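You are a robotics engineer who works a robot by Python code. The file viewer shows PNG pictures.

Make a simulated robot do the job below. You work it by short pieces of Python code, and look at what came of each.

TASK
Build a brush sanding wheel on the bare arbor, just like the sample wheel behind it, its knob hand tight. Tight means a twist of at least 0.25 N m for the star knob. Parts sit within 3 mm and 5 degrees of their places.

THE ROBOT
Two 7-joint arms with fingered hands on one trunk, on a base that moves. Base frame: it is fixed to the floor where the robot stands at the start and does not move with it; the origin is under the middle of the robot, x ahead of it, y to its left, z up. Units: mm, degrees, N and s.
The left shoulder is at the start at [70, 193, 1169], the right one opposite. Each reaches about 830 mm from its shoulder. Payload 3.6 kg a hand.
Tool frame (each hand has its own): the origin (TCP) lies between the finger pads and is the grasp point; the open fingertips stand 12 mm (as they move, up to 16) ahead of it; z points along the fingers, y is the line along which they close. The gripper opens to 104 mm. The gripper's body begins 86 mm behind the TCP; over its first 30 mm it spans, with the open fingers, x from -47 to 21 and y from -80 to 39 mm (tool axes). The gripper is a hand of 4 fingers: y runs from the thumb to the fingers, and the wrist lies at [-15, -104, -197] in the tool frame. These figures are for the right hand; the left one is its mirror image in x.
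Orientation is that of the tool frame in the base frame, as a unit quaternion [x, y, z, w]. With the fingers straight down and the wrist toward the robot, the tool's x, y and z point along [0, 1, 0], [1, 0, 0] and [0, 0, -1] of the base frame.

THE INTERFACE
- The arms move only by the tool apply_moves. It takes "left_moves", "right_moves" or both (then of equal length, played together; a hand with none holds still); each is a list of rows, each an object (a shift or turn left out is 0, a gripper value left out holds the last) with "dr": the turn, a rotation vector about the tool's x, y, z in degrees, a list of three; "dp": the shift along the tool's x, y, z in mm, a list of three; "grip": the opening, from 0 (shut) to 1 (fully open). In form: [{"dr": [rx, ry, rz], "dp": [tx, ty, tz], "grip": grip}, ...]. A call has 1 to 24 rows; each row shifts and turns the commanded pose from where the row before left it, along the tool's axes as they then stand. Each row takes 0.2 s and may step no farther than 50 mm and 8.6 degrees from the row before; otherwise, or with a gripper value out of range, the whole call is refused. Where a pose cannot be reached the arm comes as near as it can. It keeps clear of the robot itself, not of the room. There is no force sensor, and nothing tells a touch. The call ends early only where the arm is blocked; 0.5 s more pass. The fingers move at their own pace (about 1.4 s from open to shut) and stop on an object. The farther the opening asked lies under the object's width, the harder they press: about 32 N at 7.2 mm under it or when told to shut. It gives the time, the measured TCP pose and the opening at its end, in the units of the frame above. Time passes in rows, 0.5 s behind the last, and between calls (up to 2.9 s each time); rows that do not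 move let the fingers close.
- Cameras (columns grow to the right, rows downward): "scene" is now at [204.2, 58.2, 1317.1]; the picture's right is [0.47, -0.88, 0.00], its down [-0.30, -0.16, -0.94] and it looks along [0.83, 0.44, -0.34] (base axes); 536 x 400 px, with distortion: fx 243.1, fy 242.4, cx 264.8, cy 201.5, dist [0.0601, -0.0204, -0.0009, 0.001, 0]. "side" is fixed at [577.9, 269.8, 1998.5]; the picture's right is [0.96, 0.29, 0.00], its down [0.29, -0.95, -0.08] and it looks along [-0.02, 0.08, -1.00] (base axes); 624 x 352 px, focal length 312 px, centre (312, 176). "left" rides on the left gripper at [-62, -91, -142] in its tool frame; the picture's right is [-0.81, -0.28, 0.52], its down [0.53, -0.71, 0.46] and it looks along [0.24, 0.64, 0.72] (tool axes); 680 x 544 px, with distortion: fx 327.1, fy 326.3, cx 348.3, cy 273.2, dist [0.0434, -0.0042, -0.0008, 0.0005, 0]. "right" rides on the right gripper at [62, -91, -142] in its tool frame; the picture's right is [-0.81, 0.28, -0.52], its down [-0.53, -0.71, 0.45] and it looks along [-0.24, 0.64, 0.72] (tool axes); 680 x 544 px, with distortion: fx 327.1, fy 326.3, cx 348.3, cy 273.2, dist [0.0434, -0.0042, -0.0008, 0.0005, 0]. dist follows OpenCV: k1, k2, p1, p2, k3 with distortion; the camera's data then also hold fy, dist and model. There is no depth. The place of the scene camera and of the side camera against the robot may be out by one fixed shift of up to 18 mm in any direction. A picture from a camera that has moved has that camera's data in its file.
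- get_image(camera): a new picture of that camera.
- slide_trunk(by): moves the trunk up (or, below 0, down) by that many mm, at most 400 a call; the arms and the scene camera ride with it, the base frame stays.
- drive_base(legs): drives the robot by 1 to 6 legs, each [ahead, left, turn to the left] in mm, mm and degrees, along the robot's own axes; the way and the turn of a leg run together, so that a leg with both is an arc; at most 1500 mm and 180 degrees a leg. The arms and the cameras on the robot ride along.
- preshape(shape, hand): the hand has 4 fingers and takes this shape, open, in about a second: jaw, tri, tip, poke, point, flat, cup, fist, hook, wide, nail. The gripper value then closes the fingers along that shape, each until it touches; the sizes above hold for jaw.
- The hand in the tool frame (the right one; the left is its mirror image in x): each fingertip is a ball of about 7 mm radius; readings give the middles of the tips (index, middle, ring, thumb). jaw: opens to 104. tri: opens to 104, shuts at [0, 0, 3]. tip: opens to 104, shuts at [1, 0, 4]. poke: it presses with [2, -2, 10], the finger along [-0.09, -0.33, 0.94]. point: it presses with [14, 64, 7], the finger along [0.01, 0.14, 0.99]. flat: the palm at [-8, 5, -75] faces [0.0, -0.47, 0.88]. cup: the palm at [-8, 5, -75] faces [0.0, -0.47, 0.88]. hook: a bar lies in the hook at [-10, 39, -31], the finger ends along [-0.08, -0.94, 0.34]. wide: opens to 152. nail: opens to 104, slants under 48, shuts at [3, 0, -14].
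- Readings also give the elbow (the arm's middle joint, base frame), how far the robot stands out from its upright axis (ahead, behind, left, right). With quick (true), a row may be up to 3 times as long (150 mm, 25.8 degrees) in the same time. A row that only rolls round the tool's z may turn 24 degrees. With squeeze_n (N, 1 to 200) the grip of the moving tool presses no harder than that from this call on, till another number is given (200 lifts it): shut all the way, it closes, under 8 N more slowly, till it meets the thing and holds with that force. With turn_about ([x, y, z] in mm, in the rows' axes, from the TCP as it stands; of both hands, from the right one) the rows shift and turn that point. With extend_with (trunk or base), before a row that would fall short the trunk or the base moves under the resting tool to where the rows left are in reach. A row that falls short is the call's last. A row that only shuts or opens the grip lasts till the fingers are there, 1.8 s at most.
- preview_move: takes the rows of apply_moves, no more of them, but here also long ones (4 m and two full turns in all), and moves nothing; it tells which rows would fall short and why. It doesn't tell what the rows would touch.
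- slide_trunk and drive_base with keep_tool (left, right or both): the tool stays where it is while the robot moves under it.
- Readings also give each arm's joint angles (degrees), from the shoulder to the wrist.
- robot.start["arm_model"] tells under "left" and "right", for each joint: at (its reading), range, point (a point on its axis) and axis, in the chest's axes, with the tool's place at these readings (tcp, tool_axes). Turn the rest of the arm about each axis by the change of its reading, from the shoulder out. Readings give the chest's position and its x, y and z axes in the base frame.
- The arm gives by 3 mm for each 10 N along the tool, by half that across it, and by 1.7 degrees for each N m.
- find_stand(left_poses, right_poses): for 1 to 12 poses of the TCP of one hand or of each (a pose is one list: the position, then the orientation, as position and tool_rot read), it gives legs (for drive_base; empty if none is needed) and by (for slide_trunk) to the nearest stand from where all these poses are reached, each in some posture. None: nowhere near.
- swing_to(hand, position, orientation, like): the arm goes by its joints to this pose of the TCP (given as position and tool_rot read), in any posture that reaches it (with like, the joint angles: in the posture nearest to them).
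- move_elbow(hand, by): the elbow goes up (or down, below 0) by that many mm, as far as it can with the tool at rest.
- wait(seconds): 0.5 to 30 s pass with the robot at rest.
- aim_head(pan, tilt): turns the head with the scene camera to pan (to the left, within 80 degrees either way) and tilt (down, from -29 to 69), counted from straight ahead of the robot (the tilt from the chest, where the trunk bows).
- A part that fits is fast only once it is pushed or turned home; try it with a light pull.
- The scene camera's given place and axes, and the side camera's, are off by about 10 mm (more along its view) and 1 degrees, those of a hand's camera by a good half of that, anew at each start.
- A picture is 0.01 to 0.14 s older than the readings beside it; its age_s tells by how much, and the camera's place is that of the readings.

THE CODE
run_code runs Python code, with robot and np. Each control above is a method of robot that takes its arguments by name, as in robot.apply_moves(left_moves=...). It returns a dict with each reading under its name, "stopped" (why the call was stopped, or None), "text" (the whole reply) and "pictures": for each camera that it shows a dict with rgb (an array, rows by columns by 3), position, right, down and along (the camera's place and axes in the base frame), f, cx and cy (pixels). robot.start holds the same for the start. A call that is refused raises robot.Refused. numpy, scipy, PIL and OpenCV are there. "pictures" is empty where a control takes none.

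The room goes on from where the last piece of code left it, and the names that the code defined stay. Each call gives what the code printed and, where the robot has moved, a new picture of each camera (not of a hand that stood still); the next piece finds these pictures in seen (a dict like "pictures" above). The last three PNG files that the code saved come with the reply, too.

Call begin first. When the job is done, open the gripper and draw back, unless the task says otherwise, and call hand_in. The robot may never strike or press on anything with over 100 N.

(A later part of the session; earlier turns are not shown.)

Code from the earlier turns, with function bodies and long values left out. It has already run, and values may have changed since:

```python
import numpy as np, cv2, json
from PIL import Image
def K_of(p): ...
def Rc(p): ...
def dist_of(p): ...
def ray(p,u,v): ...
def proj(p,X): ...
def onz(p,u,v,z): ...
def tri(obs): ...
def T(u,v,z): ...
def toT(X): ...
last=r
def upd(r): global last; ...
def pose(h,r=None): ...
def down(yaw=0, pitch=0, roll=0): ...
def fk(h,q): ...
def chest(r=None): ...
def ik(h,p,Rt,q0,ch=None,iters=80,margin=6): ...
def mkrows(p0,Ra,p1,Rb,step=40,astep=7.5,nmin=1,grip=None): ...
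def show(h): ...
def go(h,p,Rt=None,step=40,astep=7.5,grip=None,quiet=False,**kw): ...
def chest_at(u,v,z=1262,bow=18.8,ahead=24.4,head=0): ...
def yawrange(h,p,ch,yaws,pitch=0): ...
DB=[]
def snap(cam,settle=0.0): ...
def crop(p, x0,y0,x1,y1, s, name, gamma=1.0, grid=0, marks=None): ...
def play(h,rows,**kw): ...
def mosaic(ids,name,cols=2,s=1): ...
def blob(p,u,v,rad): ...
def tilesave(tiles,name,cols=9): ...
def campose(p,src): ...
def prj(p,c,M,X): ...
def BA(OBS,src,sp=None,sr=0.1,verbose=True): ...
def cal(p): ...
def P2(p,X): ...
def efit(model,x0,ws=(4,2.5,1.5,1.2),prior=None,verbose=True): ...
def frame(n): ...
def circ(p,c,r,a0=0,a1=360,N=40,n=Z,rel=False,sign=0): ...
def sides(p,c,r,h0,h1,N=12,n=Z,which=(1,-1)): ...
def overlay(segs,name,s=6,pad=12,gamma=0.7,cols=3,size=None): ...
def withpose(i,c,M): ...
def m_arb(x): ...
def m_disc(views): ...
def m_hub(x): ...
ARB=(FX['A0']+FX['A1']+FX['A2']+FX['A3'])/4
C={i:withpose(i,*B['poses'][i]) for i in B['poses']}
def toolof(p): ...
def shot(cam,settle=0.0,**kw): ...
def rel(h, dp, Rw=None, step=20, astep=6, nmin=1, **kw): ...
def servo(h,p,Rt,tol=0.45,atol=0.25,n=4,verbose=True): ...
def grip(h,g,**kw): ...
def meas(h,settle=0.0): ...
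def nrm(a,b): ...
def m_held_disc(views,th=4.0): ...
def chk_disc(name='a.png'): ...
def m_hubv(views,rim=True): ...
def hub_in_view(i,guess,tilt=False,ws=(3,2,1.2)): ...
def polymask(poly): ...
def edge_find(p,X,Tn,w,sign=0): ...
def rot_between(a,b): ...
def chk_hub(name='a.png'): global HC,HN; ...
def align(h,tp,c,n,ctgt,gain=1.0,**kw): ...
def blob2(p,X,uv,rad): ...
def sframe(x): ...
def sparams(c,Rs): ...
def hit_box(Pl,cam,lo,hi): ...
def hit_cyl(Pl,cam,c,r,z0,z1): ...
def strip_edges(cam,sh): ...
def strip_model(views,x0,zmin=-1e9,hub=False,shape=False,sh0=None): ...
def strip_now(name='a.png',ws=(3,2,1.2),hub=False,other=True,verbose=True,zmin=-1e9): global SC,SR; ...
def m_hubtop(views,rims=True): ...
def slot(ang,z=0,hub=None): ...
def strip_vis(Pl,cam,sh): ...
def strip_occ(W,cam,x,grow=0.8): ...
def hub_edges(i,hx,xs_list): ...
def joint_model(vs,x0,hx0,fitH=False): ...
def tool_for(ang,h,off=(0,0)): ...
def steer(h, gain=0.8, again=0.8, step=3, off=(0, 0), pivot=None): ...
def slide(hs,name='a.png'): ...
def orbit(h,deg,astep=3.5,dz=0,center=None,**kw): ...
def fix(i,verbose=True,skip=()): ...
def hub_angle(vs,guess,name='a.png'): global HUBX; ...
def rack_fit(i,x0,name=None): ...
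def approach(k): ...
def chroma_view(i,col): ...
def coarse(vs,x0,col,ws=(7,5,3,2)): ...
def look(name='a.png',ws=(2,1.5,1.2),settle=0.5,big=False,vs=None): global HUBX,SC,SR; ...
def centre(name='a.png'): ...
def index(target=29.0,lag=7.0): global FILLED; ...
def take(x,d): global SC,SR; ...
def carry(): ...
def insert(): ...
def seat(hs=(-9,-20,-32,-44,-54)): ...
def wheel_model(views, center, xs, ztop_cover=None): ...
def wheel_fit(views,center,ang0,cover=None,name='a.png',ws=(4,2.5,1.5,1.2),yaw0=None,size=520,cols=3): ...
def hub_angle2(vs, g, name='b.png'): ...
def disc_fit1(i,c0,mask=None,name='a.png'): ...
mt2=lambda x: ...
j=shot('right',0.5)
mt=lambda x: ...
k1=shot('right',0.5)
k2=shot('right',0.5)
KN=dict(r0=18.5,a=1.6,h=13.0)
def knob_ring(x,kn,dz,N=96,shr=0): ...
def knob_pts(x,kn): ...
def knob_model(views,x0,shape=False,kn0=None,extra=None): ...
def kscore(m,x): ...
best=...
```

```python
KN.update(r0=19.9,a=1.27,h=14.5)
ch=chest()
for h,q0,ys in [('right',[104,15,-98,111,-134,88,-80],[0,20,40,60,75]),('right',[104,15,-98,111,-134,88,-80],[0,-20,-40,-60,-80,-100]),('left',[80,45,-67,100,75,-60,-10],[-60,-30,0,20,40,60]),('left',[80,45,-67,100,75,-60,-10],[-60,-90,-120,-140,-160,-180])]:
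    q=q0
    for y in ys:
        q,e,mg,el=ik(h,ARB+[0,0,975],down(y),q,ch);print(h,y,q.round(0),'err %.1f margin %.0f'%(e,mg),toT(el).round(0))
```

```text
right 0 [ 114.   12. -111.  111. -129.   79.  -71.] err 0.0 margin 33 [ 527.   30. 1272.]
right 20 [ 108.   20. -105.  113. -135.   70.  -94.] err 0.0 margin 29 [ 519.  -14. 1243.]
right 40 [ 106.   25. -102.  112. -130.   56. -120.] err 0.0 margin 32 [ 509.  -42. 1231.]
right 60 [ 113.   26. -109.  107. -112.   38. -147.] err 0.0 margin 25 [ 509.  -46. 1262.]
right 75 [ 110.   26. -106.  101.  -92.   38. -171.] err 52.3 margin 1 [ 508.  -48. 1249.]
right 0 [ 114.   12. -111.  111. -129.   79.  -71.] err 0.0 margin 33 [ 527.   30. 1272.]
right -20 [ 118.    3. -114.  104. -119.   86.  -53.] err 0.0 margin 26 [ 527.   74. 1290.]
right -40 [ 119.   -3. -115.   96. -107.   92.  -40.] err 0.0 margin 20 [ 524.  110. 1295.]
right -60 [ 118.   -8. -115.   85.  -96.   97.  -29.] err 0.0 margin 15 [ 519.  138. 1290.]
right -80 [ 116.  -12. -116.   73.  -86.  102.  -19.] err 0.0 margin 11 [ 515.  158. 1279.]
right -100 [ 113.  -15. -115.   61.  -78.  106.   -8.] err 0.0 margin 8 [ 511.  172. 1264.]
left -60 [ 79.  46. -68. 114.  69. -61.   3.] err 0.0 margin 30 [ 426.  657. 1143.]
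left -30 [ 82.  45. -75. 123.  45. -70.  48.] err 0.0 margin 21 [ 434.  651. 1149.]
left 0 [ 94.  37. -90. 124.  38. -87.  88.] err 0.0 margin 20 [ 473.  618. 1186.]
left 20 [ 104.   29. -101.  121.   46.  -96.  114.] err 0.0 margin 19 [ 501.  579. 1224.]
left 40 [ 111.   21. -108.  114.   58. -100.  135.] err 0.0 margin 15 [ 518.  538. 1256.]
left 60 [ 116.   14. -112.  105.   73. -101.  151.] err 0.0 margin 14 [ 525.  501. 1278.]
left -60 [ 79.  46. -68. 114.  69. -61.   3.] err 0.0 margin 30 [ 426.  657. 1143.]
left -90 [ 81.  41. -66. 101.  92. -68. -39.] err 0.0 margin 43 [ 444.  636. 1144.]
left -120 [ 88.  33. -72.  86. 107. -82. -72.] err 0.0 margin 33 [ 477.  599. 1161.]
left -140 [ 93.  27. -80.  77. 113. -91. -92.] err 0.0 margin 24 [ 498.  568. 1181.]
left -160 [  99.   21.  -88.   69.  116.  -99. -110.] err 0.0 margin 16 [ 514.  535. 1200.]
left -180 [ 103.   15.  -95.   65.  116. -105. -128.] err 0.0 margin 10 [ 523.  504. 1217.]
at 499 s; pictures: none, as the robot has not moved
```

```python
def knob_fit(views,x0,ws=((4,3),(2,1.2)),prior=(4,4,0.4,10,.05,.05),name='a.png',extra=None,verbose=True):
    x=np.array(x0,float);x00=x.copy()
    for w in ws:
        m=knob_model(views,x,extra=extra);x=efit(m,x,ws=w,prior=prior,verbose=False)
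    sc=kscore(m,x)
    if name: overlay(m(x),name,size=550,pad=25,gamma=0.55)
    if verbose: print('knob',x,'score %.2f'%sc)
    return x,sc
KY=-45.4
go('right',T(766,-208.5,905),down(KY),step=10,grip=0.56)
i=shot('right',0.5,verbose=False);MK_R56=polymask([(340,280),(350,240),(385,205),(420,185),(440,165),(680,170),(680,544),(305,544),(305,385),(325,365),(358,345),(372,300),(362,297)]);C[i]['mask']=MK_R56
x,sc=knob_fit([i],[766,-208.5,873.2,44.6,0,0]);tp,tR=toolof(C[i]);d=T(x[0],x[1],x[2]-3.5)-tp;print(toT(d))
rel('right',d,step=6)
i=shot('right',0.5,verbose=False);C[i]['mask']=MK_R56
x,sc=knob_fit([i],x,name='b.png');tp,tR=toolof(C[i]);d=T(x[0],x[1],x[2]-3.5)-tp;print(toT(d));show('right')
```

```text
right T [ 767.03 -210.15  906.7 ] yaw -45.3 z [0.0, 0.0, -1.0] gap 53.5 q [97.6, 54.4, -101.1, 65.9, -126.6, 53.5, -103.5] t 500.5
   err [ 1.03 -1.65  1.7 ] 0.10 deg
knob [ 766.46 -210.14  870.84   44.88    0.03   -0.  ] score 0.89
[ -1.91  -0.66 -39.27]
knob [ 767.44 -213.74  866.23   37.28    0.02   -0.01] score 0.61
[-0.44 -3.44 -4.  ]
right T [ 767.14 -209.76  866.3 ] yaw -45.4 z [-0.001, -0.002, -1.0] gap 58.0 q [93.5, 51.1, -103.0, 60.3, -127.3, 48.2, -101.3] t 503.3
at 503 s; pictures: scene, right, side, a.png, b.png
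```

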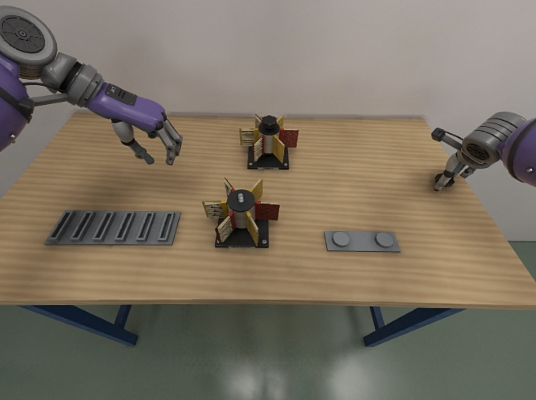

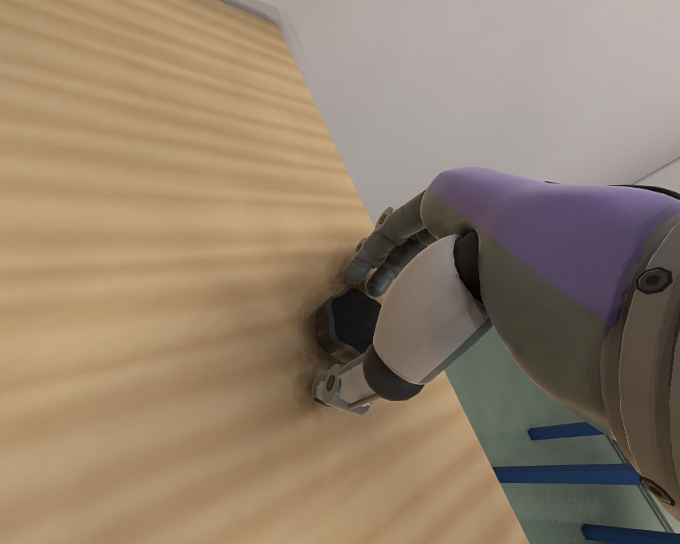

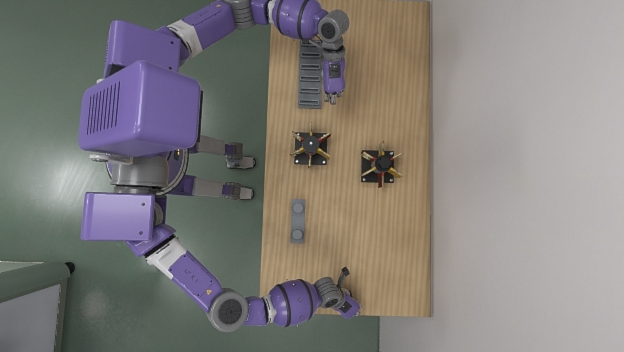

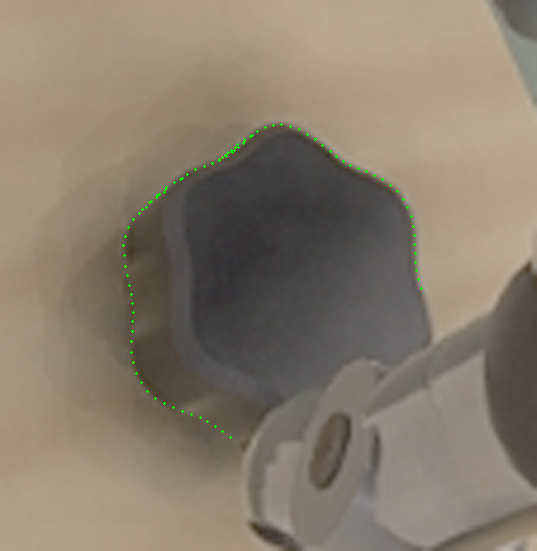

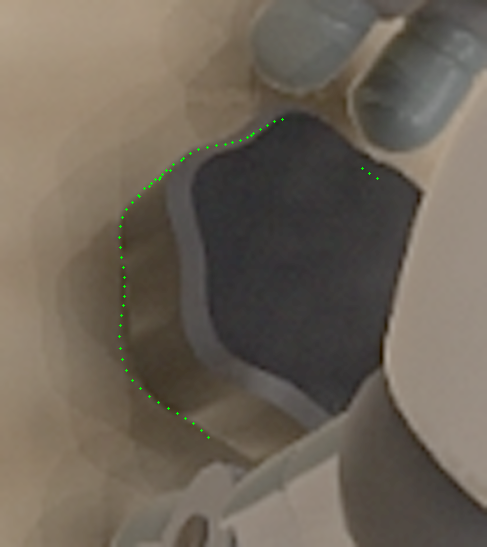

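```python
rel('right',T(-1,1,2.5))
grip('right',0.44)
grip('right',0.0,squeeze_n=16)
i0=shot('right',0.8,verbose=False);show('right');print(last['right_fingertips'])
rel('right',[0,0,15],step=4);rel('right',[0,0,45],step=12)
i=shot('right',0.5,verbose=False);print(last['right_fingertips'])
a=crop(C[i0],290,240,410,400,6,None,0.55,grid=20);b=crop(C[i],290,240,410,400,6,None,0.55,grid=20);Image.fromarray(np.hstack([a,b])).save('a.png')
```

```text
gap 44.3 [[7.0, 28.5, 4.4], [-9.3, 30.3, 3.7], [-24.3, -6.7, -55.9], [-0.1, -29.5, 3.2]]
  gap 33.4 [[9.0, 23.1, 4.2], [-9.2, 23.0, 3.8], [-24.8, -7.2, -60.9], [-0.2, -24.3, 1.8]]
right T [ 765.53 -209.22  868.5 ] yaw -45.4 z [-0.001, -0.002, -1.0] gap 33.3 q [93.7, 51.4, -103.0, 61.2, -127.6, 48.6, -100.9] t 507.1
[[9.0, 21.9, 4.0], [-9.2, 23.0, 3.8], [-25.3, -5.2, -64.4], [0.3, -23.3, 3.1]]
[[8.9, 23.0, 3.2], [-9.2, 23.0, 3.8], [-25.3, -5.2, -64.4], [0.3, -23.3, 3.1]]
at 510 s; pictures: scene, right, side, a.png
```

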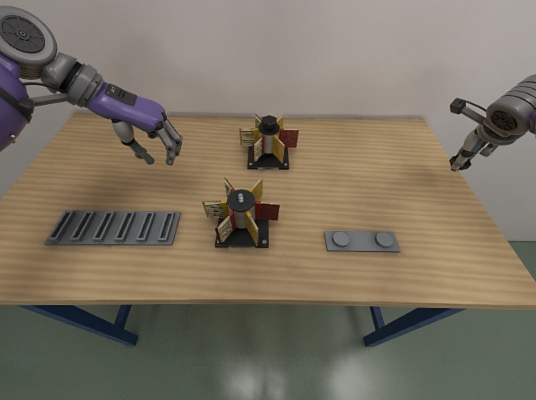

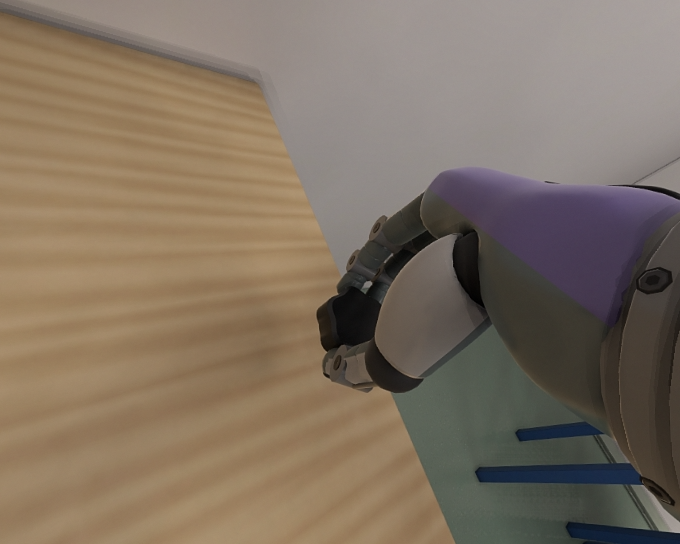

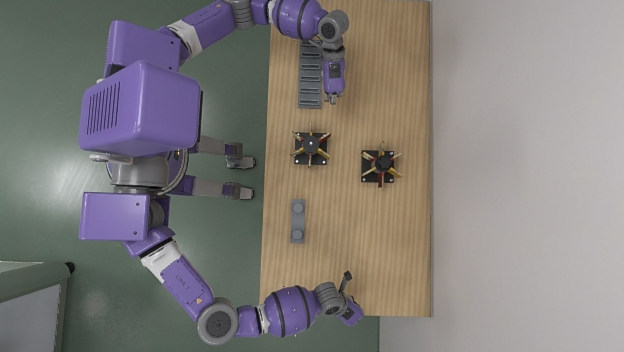

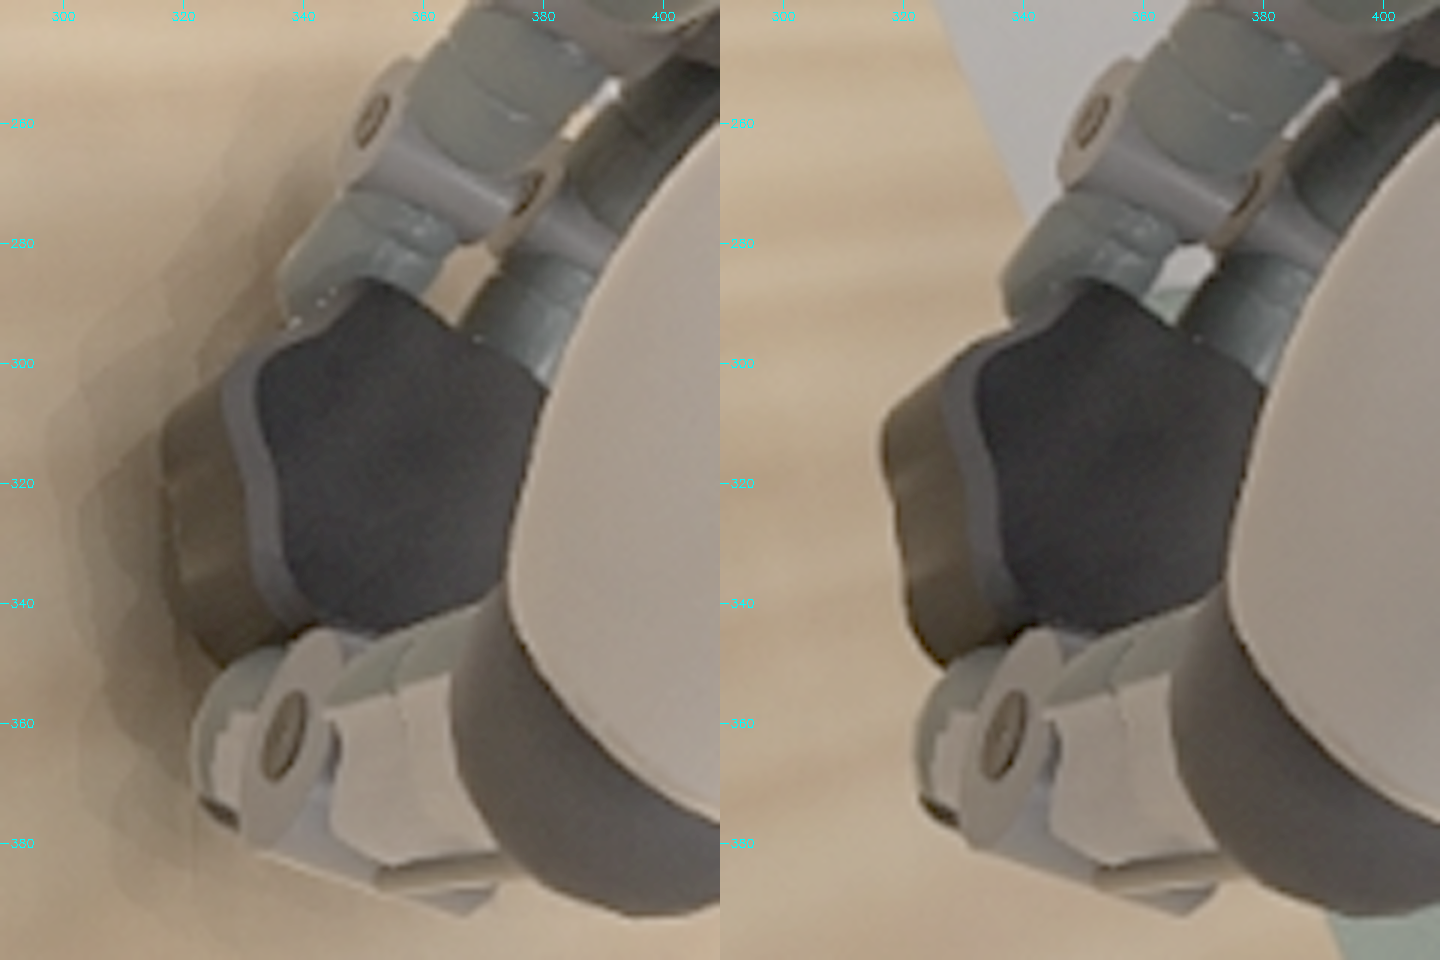

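```python
go('left',T(660,480,965),down(-85,18),step=15,astep=4)
go('right',T(720,-120,1010),down(-25),step=20)
go('right',T(640,120,1015),down(0),step=22)
go('right',ARB+[0,0,1010],down(0),step=20)
go('right',ARB+[0,0,994],down(0),step=6)
i=shot('right',0.5);j=shot('left');tp,tR=toolof(C[i]);print(toT(tp-ARB))
uv=P2(C[j],tp)[0];crop(C[j],uv[0]-60,uv[1]-60,uv[0]+60,uv[1]+60,8,'a.png',0.55,grid=20)
```

```text
left T [659.29 481.39 960.2 ] yaw -84.9 z [0.03, -0.31, -0.95] gap 21.3 q [58.9, 49.6, -34.7, 78.2, 111.0, -79.0, -75.9] t 511.1
   err [-0.71  1.39 -4.8 ] 0.23 deg
right T [ 719.54 -121.89 1010.5 ] yaw -25.0 z [0.004, 0.002, -1.0] gap 31.9 q [109.5, 67.6, -100.0, 98.2, -125.1, 62.3, -113.1] t 513.0
   err [-0.46 -1.89  0.5 ] 0.23 deg
right T [ 643.08  123.49 1014.5 ] yaw 0.2 z [-0.004, -0.001, -1.0] gap 31.9 q [109.7, 51.0, -100.0, 124.8, -131.6, 74.0, -98.3] t 515.9
   err [ 3.08  3.49 -0.5 ] 0.34 deg
right T [ 621.06  314.36 1012.8 ] yaw -0.0 z [0.002, -0.003, -1.0] gap 31.9 q [107.6, 15.0, -97.5, 112.1, -130.9, 89.1, -80.1] t 518.5
   err [ 0.05 -2.27  2.8 ] 0.23 deg
right T [621.06 316.64 993.7 ] yaw -0.0 z [0.003, -0.0, -1.0] gap 31.9 q [105.9, 14.5, -99.2, 111.3, -133.2, 88.0, -79.2] t 519.8
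   err [ 0.05  0.01 -0.3 ] 0.16 deg
fix 345 right ['A0', 'A1', 'S0'] [-0.01 -0.21 -0.3  -0.04 -0.    0.02] res 0.14
fix 346 left ['A0', 'A1'] [ 0.46 -0.35 -0.25 -0.03  0.05  0.1 ] res 0.18
[ -0.25  -0.07 993.06]
at 520 s; pictures: scene, right, left, side, a.png
```

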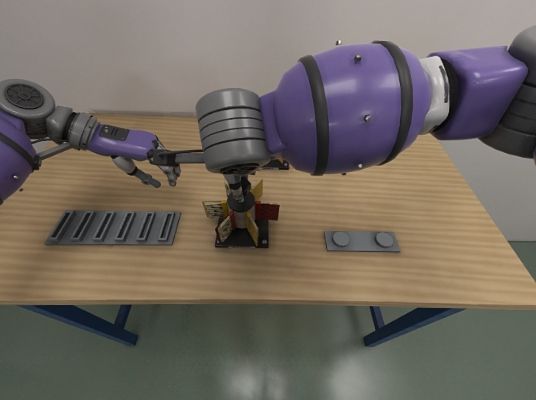

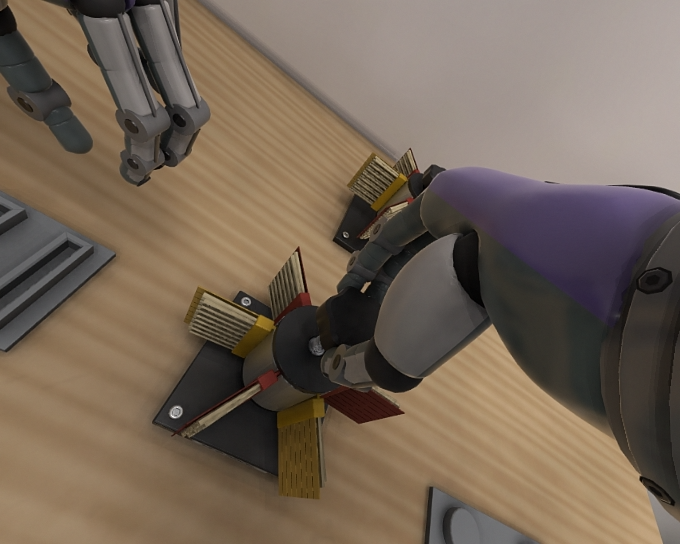

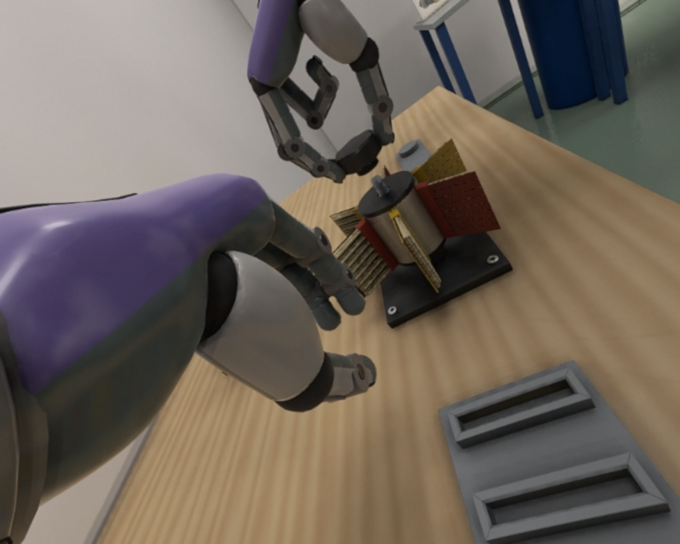

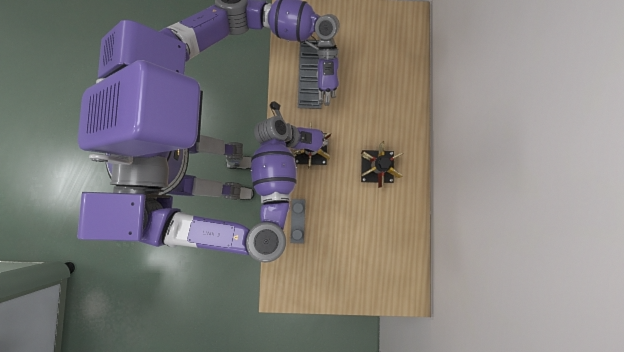

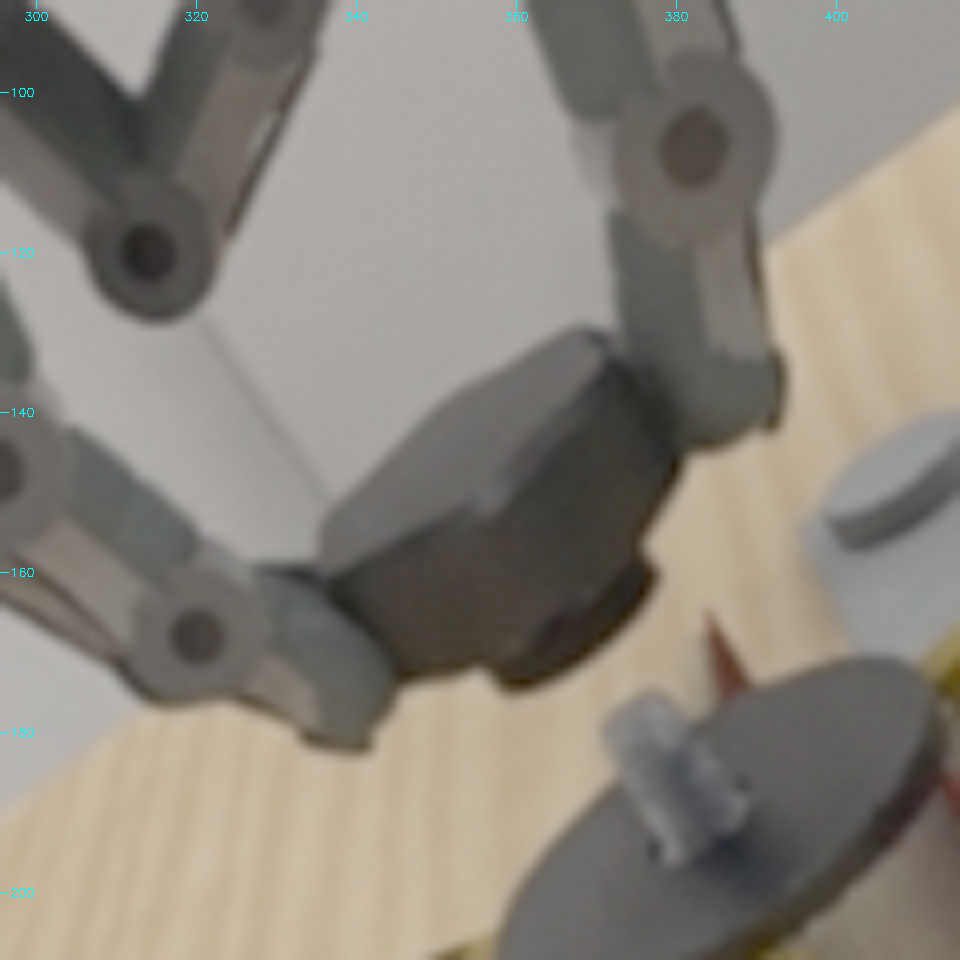

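```python
MK_RK=polymask([(333,298),(345,293),(352,282),(362,287),(368,293),(380,300),(374,340),(350,346),(338,345),(322,352),(310,400),(400,544),(680,544),(680,150),(335,200)])
def virt(src,poseof,key):
    q=dict(C[poseof]);q['rgb']=DB[src]['rgb'];q.pop('_f',None);q['mask']=MK_RK;C[key]=q;return key
def finger_free(tp,tR):
    def ex(i,W):
        if i=='v': return np.ones(len(W),bool)
        Pl=tR.inv().apply(W-tp);cl=tR.inv().apply(C[i]['position']-tp)
        # drop points that project onto the fingers, in front or behind
        far=Pl+(Pl-cl);occ=np.zeros(len(W),bool)
        for lo,hi in [([-17,15,-30],[17,45,12]),([-9,-40,-30],[9,-15.5,12])]:
            occ|=hit_box(far,cl,lo,hi)
        return ~occ
    return ex
def knob_held(j,tp,tR,x0,name='a.png',freeH=False):
    x=np.array(x0,float);ex=finger_free(tp,tR)
    for w in ((3,2),(1.5,1.2)):
        mk=knob_model(['v',j],x[:6],extra=ex)
        def m(x):
            n=nrm(*x[4:6]);c=T(*x[:3])-n*(x[6] if freeH else KH);rb=x[7] if freeH else KB
            return mk(x[:6])+[circ(C[j],c,rb,-85,85,24,rel=True,n=n)]+sides(C[j],c,rb,0.8,3.5,4,n=n)
        x=efit(m,x,ws=w,prior=[4,4,4,10,2,2]+([2,2] if freeH else []),verbose=False)
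    print('knob',x,'score %.2f'%kscore(m,x))
    if name: overlay(m(x),name,size=650,pad=25,gamma=0.55)
    return x
virt(344,345,'v');KH=24.0;KB=10.0
for ph in (0,-20,20):
    x=knob_held(346,tp,tR,np.r_[toT(tp)+[0,0,4.5],ph,0,0,24,10],freeH=True,name='a.png' if ph==0 else None)
```

```text
knob [620.77 317.22 998.35  -5.71  -0.48   1.25  22.6   10.3 ] score 0.68
knob [621.71 315.   997.88 -26.31   1.19   1.8   22.89  10.41] score 0.82
knob [621.85 314.61 997.54  30.15   1.5    2.64  22.66  10.45] score 0.86
at 520 s; pictures: a.png
```

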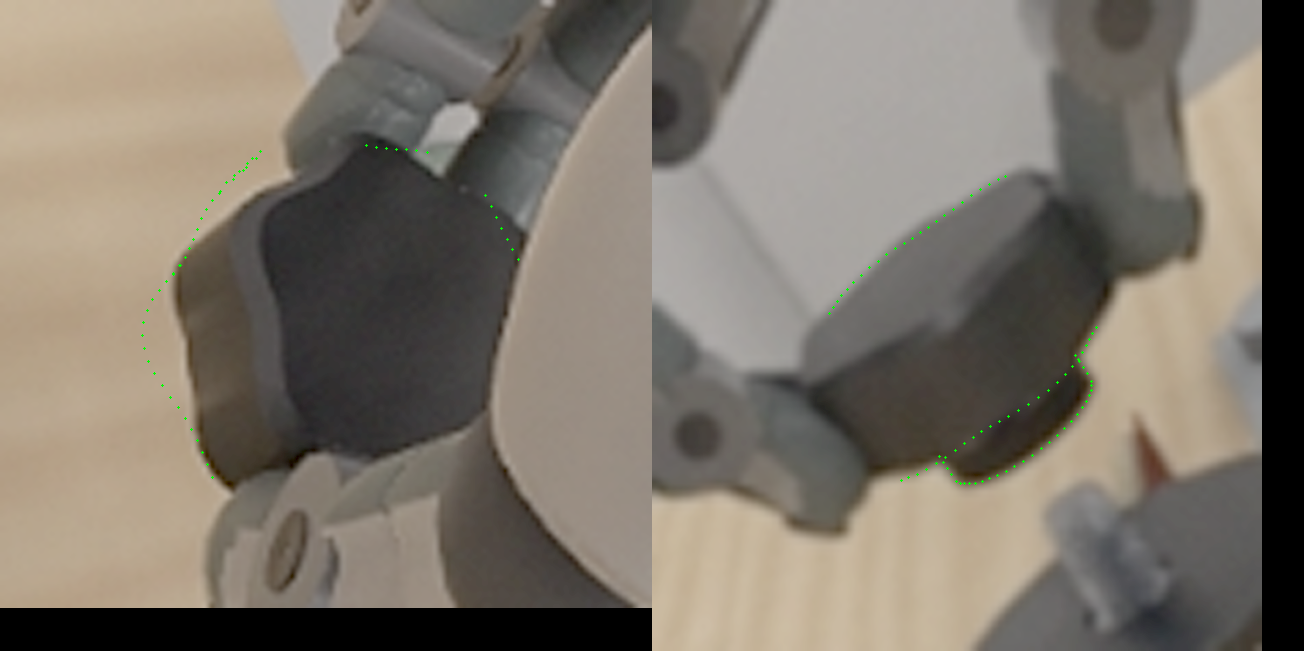

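```python
def rebase(j,ir,key,ref):
    # view j (left camera) re-expressed as if the right tool stood where it did in picture ref
    tp0,tR0=toolof(C[ref]);tp1,tR1=toolof(C[ir]);Rw=tR0*tR1.inv();q=dict(C[j]);q['position']=tp0+Rw.apply(C[j]['position']-tp1)
    for k in('right','down','along'): q[k]=Rw.apply(C[j][k])
    C[key]=q;return key
keys=[346]
for y in (-25,30,55):
    go('right',ARB+[0,0,996],down(y),step=6,astep=5,quiet=True)
    i=shot('right',0.5);j=shot('left');keys.append(rebase(j,i,'k%d'%y,345))
tp,tR=toolof(C[345]);x=np.r_[621.85,314.6,997.6,30,1,1,22.7,10.4];ex=finger_free(tp,tR)
def m_held_knob(x0,keys):
    mk=knob_model(['v']+keys,x0[:6],extra=ex);kp={}
    def boss(x,k):
        n=nrm(*x[4:6]);c=T(*x[:3])-n*x[6];segs=[circ(C[k],c,x[7],-85,85,24,rel=True,n=n)]+sides(C[k],c,x[7],0.8,3.0,4,n=n)
        return np.vstack([s[1] for s in segs]),np.vstack([s[2] for s in segs])
    for k in keys: kp[k]=ex(k,boss(x0,k)[0])
    def m(x):
        out=mk(x[:6])
        for k in keys:
            W,Tn=boss(x,k)
            if kp[k].sum()>1: out.append((C[k],W[kp[k]],Tn[kp[k]]))
        return out
    return m
for w in ((2.5,2),(1.5,1.2)):
    m=m_held_knob(x,keys);x=efit(m,x,ws=w,prior=[4,4,4,10,2,2,2,2])
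overlay(m(x),'a.png',size=480,pad=15,gamma=0.55)
KC=tR.inv().apply(T(*x[:3])-tp);KNn=tR.inv().apply(nrm(*x[4:6]));KH=x[6];print('top',KC,'axis',KNn.round(4).tolist(),'bottom',KC-KH*KNn)
```

```text
fix 347 right ['A0', 'A1', 'S0'] [-0.26 -0.47 -0.47 -0.06  0.07  0.1 ] res 0.12
fix 348 left ['A0', 'A1'] [ 0.57 -0.58 -0.35 -0.05  0.07  0.12] res 0.27
fix 349 right [] [0. 0. 0. 0. 0. 0.] res None
fix 350 left ['A0', 'A1'] [ 0.52 -0.44 -0.31 -0.03  0.06  0.11] res 0.22
fix 351 right ['A2', 'A3', 'S3'] [ 0.01  0.44  0.09  0.08  0.08 -0.07] res 0.4
fix 352 left ['A0', 'A1'] [ 0.51 -0.41 -0.28 -0.04  0.06  0.11] res 0.21
fit [621.78 314.62 996.97  29.39  -0.25   3.58  22.17  11.01] n 293 mad 0.36
fit [621.78 314.67 996.93  28.48  -0.45   3.91  22.12  10.99] n 248 mad 0.27
top [-1.88  1.03 -3.87] axis [0.0682, -0.0027, -0.9977] bottom [-3.39  1.09 18.2 ]
at 527 s; pictures: scene, right, side, a.png
```

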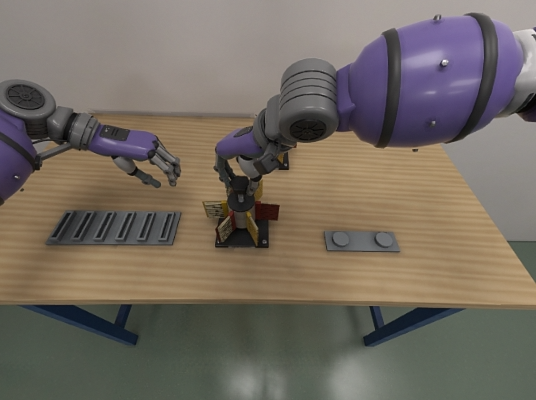

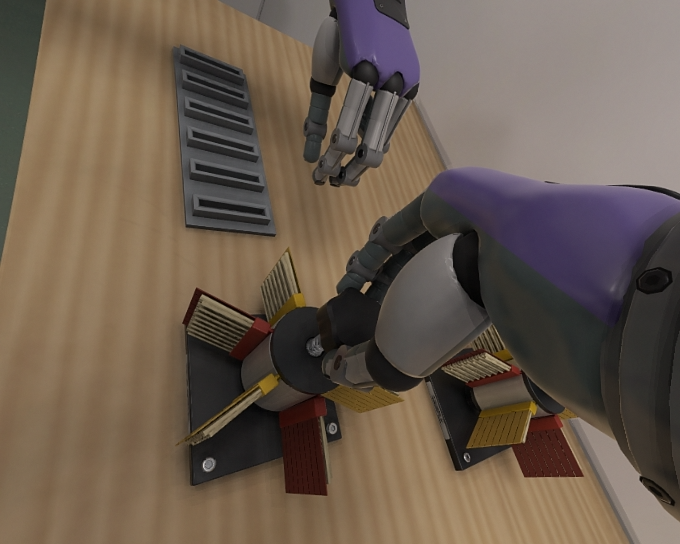

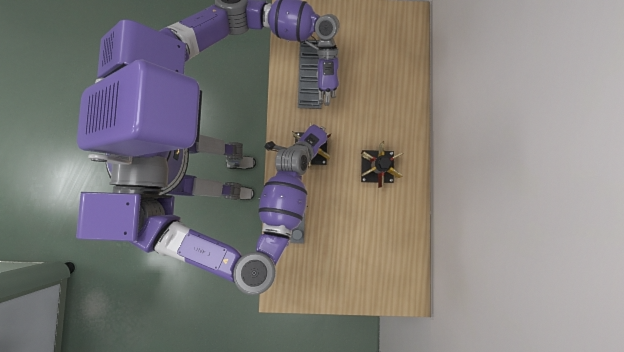

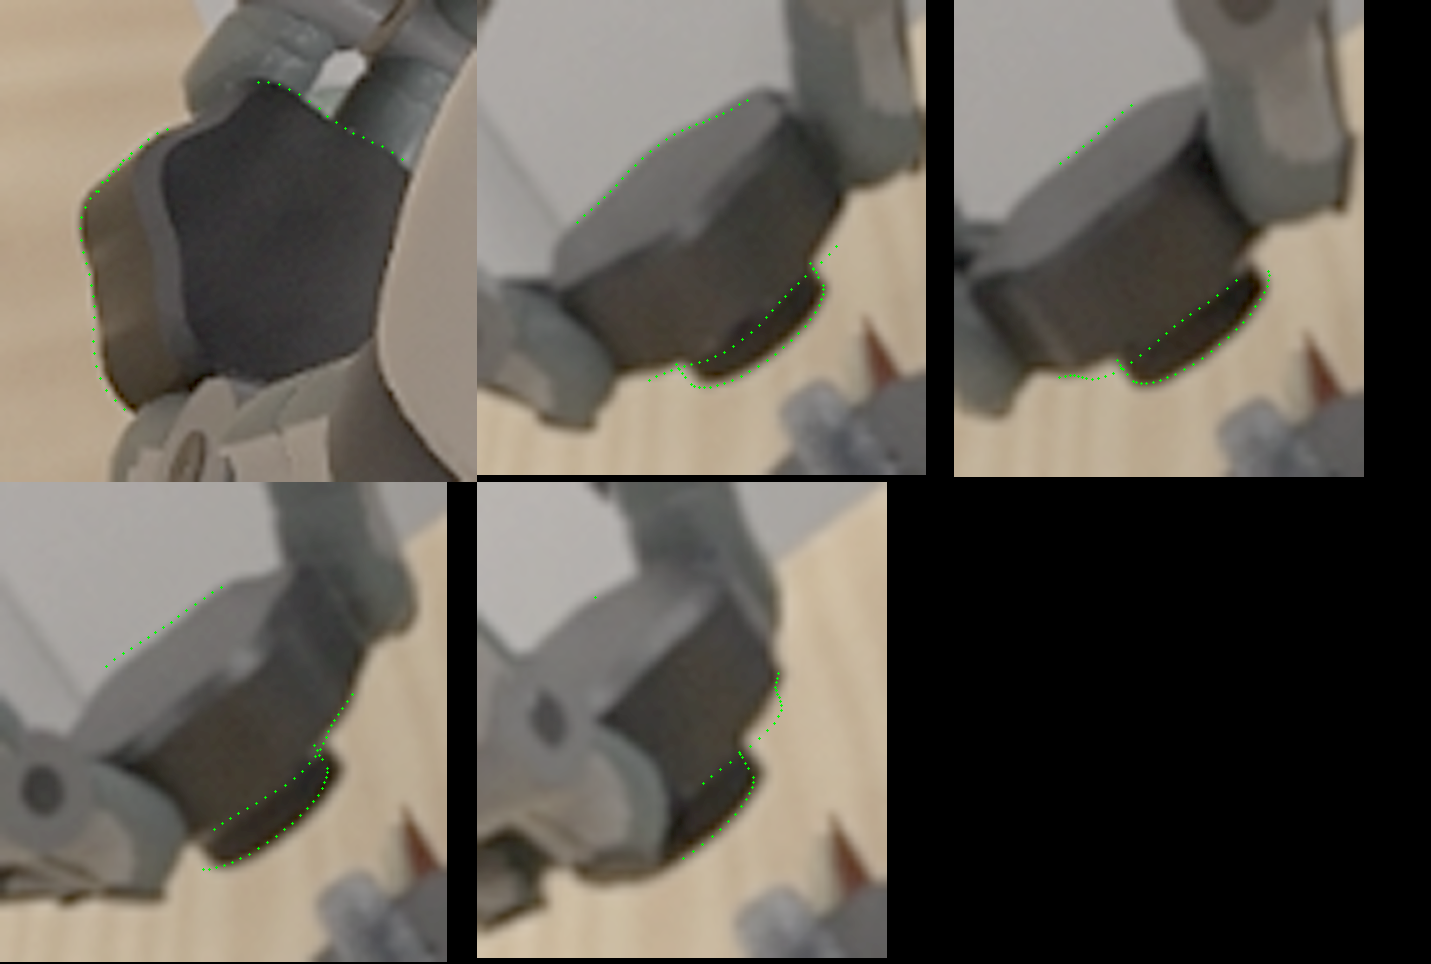

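```python
show('right'); show('left')
i=shot('left'); j=shot('right')
print(i,j)
import inspect
```

```text
right T [620.69 317.16 995.9 ] yaw 55.1 z [0.003, 0.005, -1.0] gap 31.6 q [110.9, 27.3, -104.4, 109.0, -115.1, 44.7, -141.7] t 527.5
left T [658.91 481.5  960.8 ] yaw -84.9 z [0.03, -0.308, -0.951] gap 21.3 q [58.8, 49.4, -35.0, 77.9, 110.8, -79.0, -76.0] t 527.5
fix 353 left ['A0', 'A1'] [ 0.5  -0.4  -0.26 -0.04  0.06  0.11] res 0.21
fix 354 right ['A2', 'A3', 'S3'] [ 0.01  0.43  0.09  0.08  0.08 -0.07] res 0.41
353 354
at 527 s; pictures: none, as the robot has not moved
```

```python
tip=ARB+[0,0,964.4]
for k,nm in ((i,'a.png'),(j,'b.png')):
    uv=P2(C[k],np.array([tip]))[0]; print(uv)
    ang=np.radians(np.arange(0,360,30))
    mk=P2(C[k],np.array([tip+5*np.array([np.cos(a),np.sin(a),0]) for a in ang]))
    crop(C[k],uv[0]-55,uv[1]-65,uv[0]+55,uv[1]+45,8,nm,gamma=0.55,grid=10,marks=mk)
Image.fromarray(C[i]['rgb']).save('c.png')
print(ARB)
```

```text
[374.43 177.57]
[324.71 339.14]
[515.46 469.27   0.  ]
at 527 s; pictures: a.png, b.png, c.png
```

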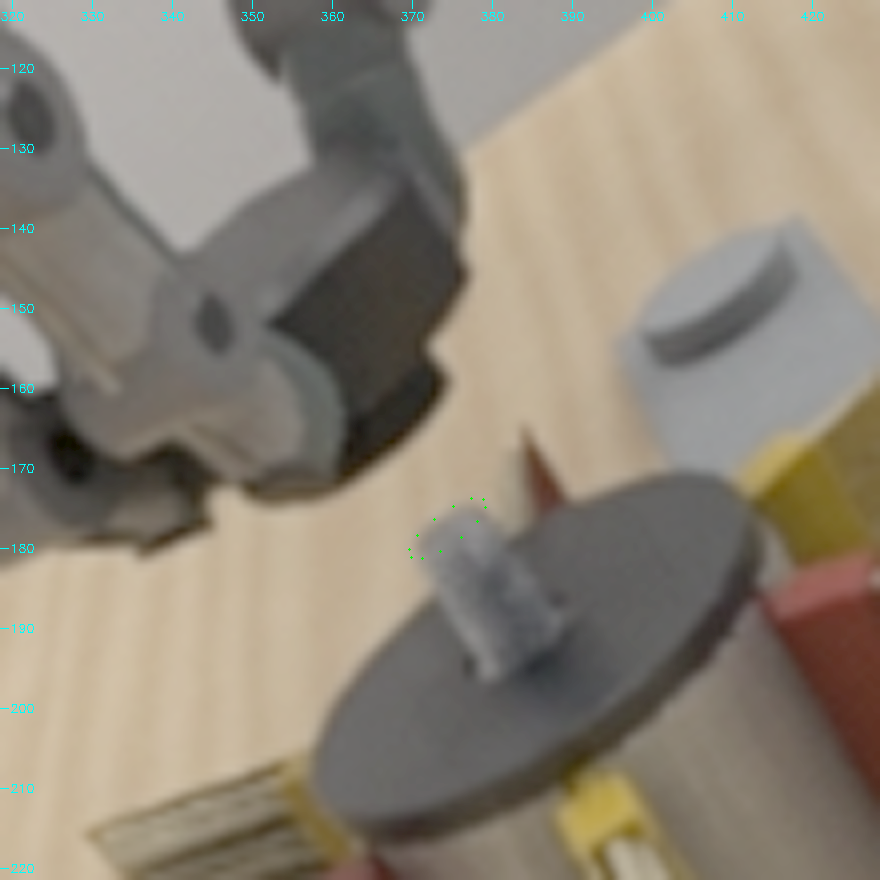

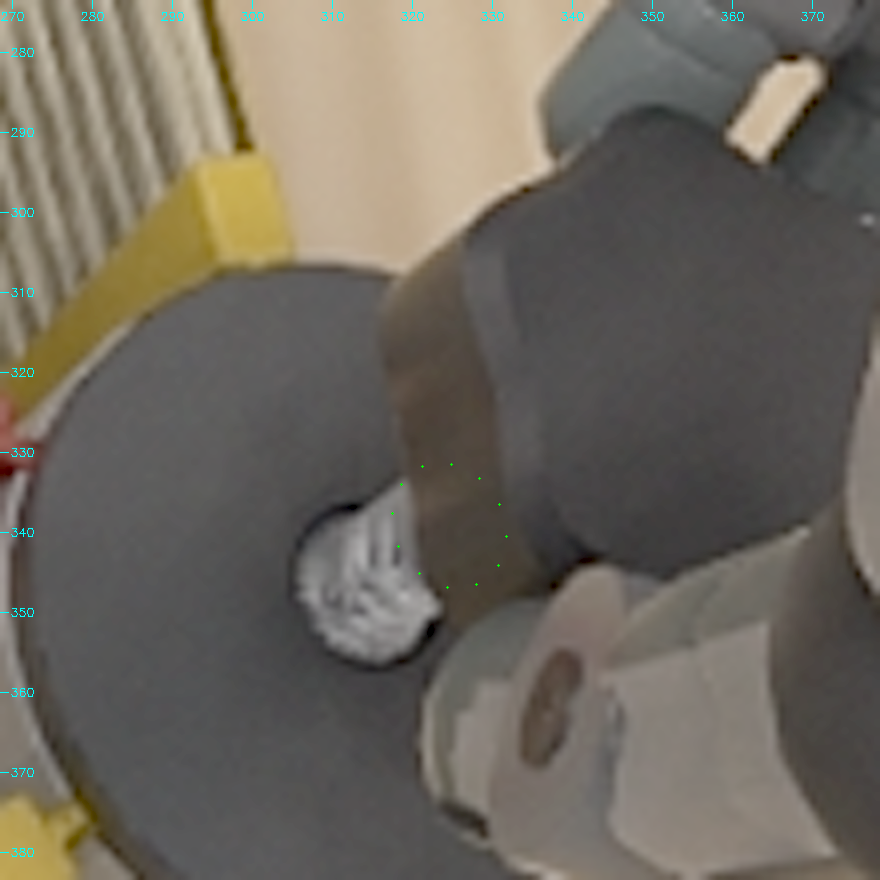

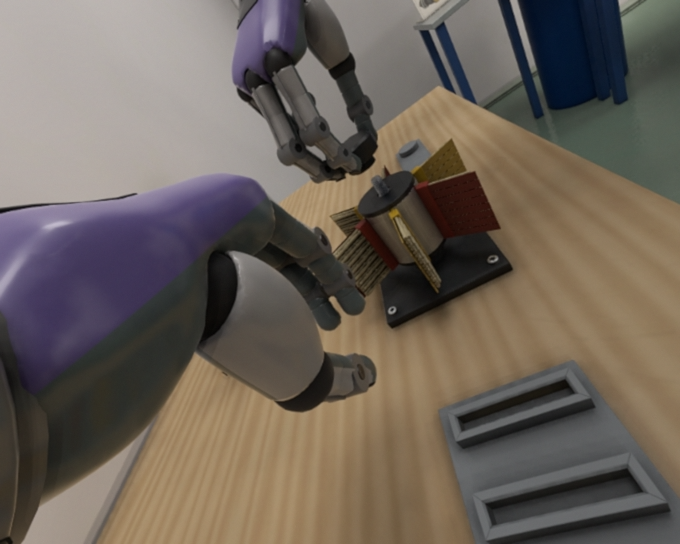

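```python
tp,tR=toolof(C[j]); print(toT(tp), toT(pose('right')[0]))
bb=tp+tR.apply([-3.4,1.1,18.2]); print('boss',toT(bb), 'axis', tR.apply([0.068,-0.003,-0.998]))
ang=np.radians(np.arange(0,360,10))
ring=lambda c,r: np.array([c+r*np.array([np.cos(a),np.sin(a),0]) for a in ang])
uv=P2(C[i],np.array([tip]))[0]
im=crop(C[i],uv[0]-45,uv[1]-50,uv[0]+25,uv[1]+25,13,None,gamma=0.5,grid=10)
x0,y0=int(uv[0]-45),int(uv[1]-50)
def dots(im,pts,x0,y0,s,col):
    for m in pts: cv2.circle(im,(int(round((m[0]-x0+.5)*s-.5)),int(round((m[1]-y0+.5)*s-.5))),2,col,-1)
dots(im,P2(C[i],ring(bb,10.5)),x0,y0,13,(0,255,0))
dots(im,P2(C[i],ring(ARB+[0,0,bb[2]],10.5)),x0,y0,13,(255,0,0))
dots(im,P2(C[i],ring(tip,5)),x0,y0,13,(0,0,255))
Image.fromarray(im).save('a.png')
print(toT(C[i]['position']), KB, KH)
```

```text
[621.42 315.72 996.34] [620.69 317.16 995.9 ]
boss [624.84 314.83 978.13] axis [-0.06  0.01  1.  ]
[ 586.56  599.42 1065.3 ] 10.0 22.120547492409663
at 527 s; pictures: a.png
```

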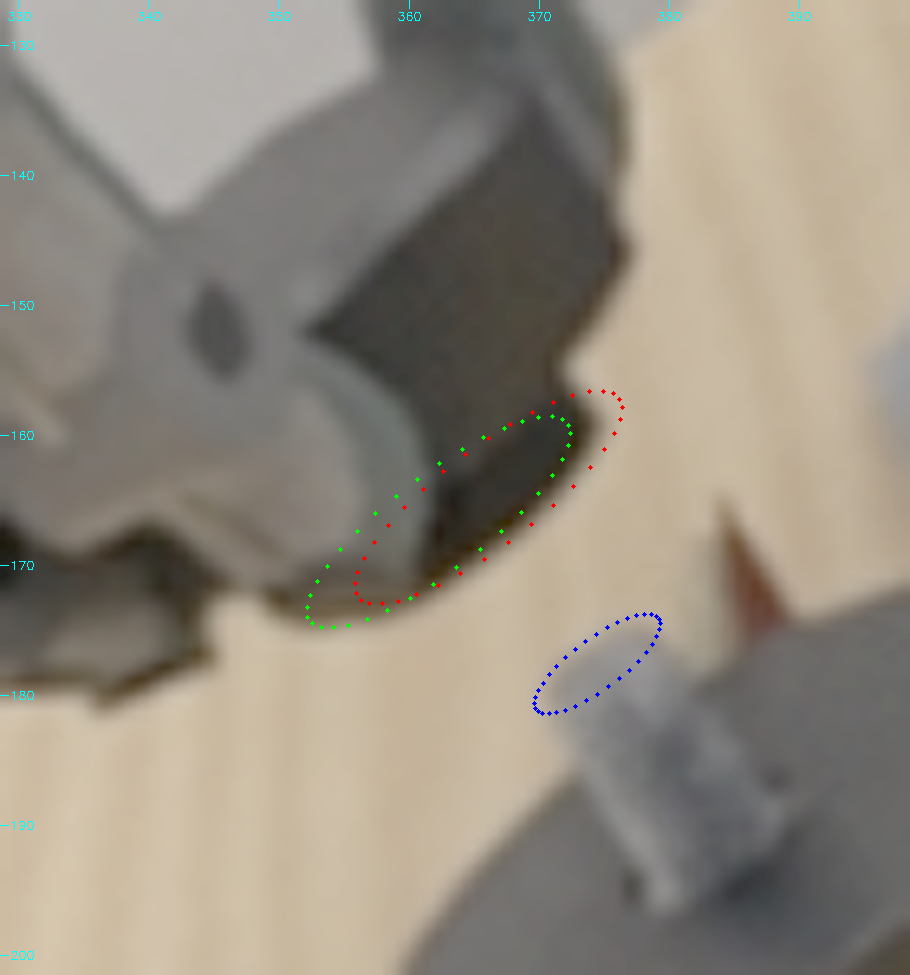

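```python
p0,Ra=pose('right')
BB=np.array([-2.3,0.8,18.2])
n=Ra.apply([0.03,0,-1.0]); n/=np.linalg.norm(n)
Rw=rot_between(n,np.array([0,0,1.])); print(np.degrees(Rw.magnitude()))
Rn=Rw*Ra
# true tool = reading + off
off=tp-p0; print('off',toT(p0+off)-toT(p0))
tgt=ARB+[0,0,969.0]-Rn.apply(BB)-off
go('right',tgt,Rn,step=4)
i=shot('left',0.3); j=shot('right')
def bossview(i,j,name='a.png'):
    tp,tR=toolof(C[j]); bb=tp+tR.apply(BB); print('tool',toT(tp),'boss',toT(bb))
    uv=P2(C[i],np.array([tip]))[0]
    im=crop(C[i],uv[0]-40,uv[1]-40,uv[0]+30,uv[1]+30,13,None,gamma=0.5,grid=10)
    x0,y0=int(uv[0]-40),int(uv[1]-40)
    dots(im,P2(C[i],ring(ARB+[0,0,bb[2]],10.5)),x0,y0,13,(255,0,0))
    dots(im,P2(C[i],ring(tip,5)),x0,y0,13,(0,0,255))
    Image.fromarray(im).save(name)
bossview(i,j)
```

```text
1.6941017674430112
off [ 0.73 -1.44  0.44]
right T [619.29 318.47 987.1 ] yaw 55.1 z [-0.028, 0.015, -0.999] gap 31.6 q [109.7, 27.1, -104.6, 108.1, -114.2, 43.7, -142.4] t 528.5
   err [0.9  0.06 0.28] 0.23 deg
Traceback (most recent call last):
  File "code102", line 10, in <module>
    i=shot('left',0.3); j=shot('right')
  File "code22", line 38, in shot
    i=snap(cam,settle); fix(i,**kw); return i
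  File "code8", line 4, in snap
    if settle: upd(robot.wait(seconds=settle))
                   ~~~~~~~~~~^^^^^^^^^^^^^^^^
Refused: 0.3 is not a number from 0.5 to 30
at 528 s; pictures: scene, right, side
```

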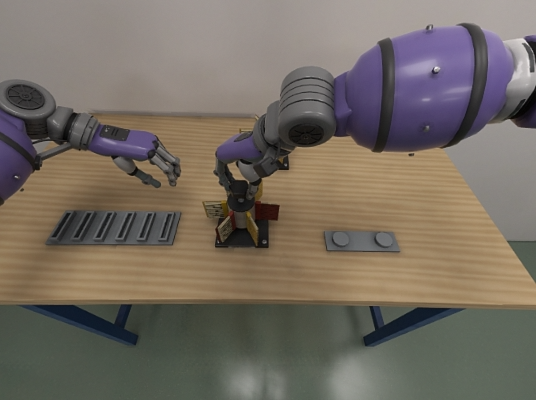

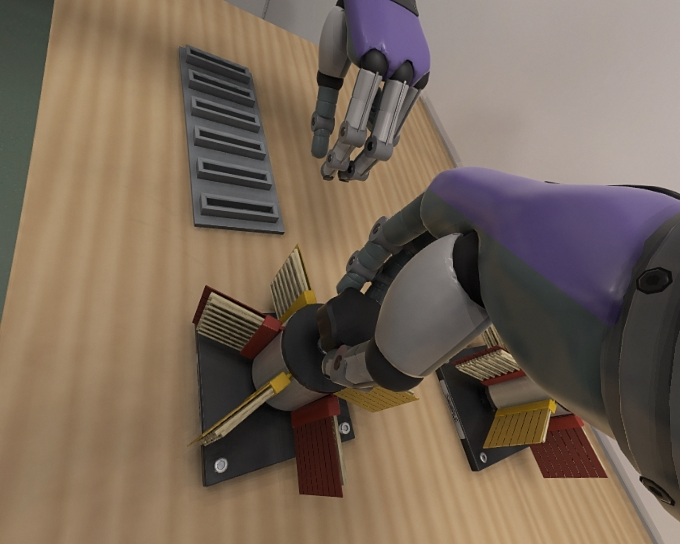

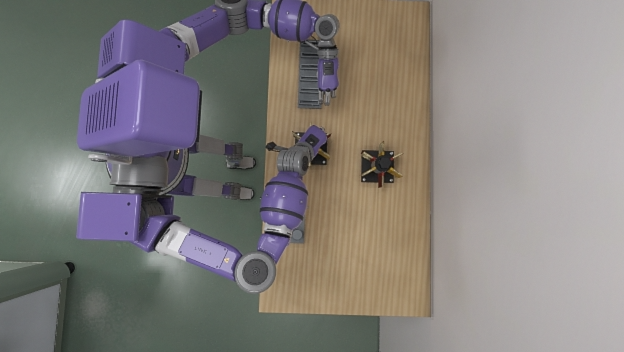

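```python
i=shot('left'); j=shot('right')
def bossview(i,j,name='a.png'):
    tp,tR=toolof(C[j]); bb=tp+tR.apply(BB); print('tool',toT(tp),'boss',toT(bb))
    uv=P2(C[i],np.array([tip]))[0]
    im=crop(C[i],uv[0]-40,uv[1]-40,uv[0]+30,uv[1]+30,13,None,gamma=0.5,grid=10)
    x0,y0=int(uv[0]-40),int(uv[1]-40)
    dots(im,P2(C[i],ring(ARB+[0,0,bb[2]],10.5)),x0,y0,13,(255,0,0))
    dots(im,P2(C[i],ring(tip,5)),x0,y0,13,(0,0,255))
    Image.fromarray(im).save(name)
bossview(i,j)
uv=P2(C[j],np.array([tip]))[0]
crop(C[j],uv[0]-60,uv[1]-60,uv[0]+50,uv[1]+50,8,'b.png',gamma=0.55,grid=10,marks=P2(C[j],ring(ARB+[0,0,969],10.5)));
```

```text
fix 355 left ['A0', 'A1'] [ 0.44 -0.36 -0.19 -0.04  0.06  0.11] res 0.19
fix 356 right ['A2', 'A3', 'S3'] [ 0.02 -0.24  0.17 -0.    0.1  -0.06] res 0.68
tool [619.09 317.33 986.89] boss [620.95 316.95 968.63]
at 528 s; pictures: a.png, b.png
```

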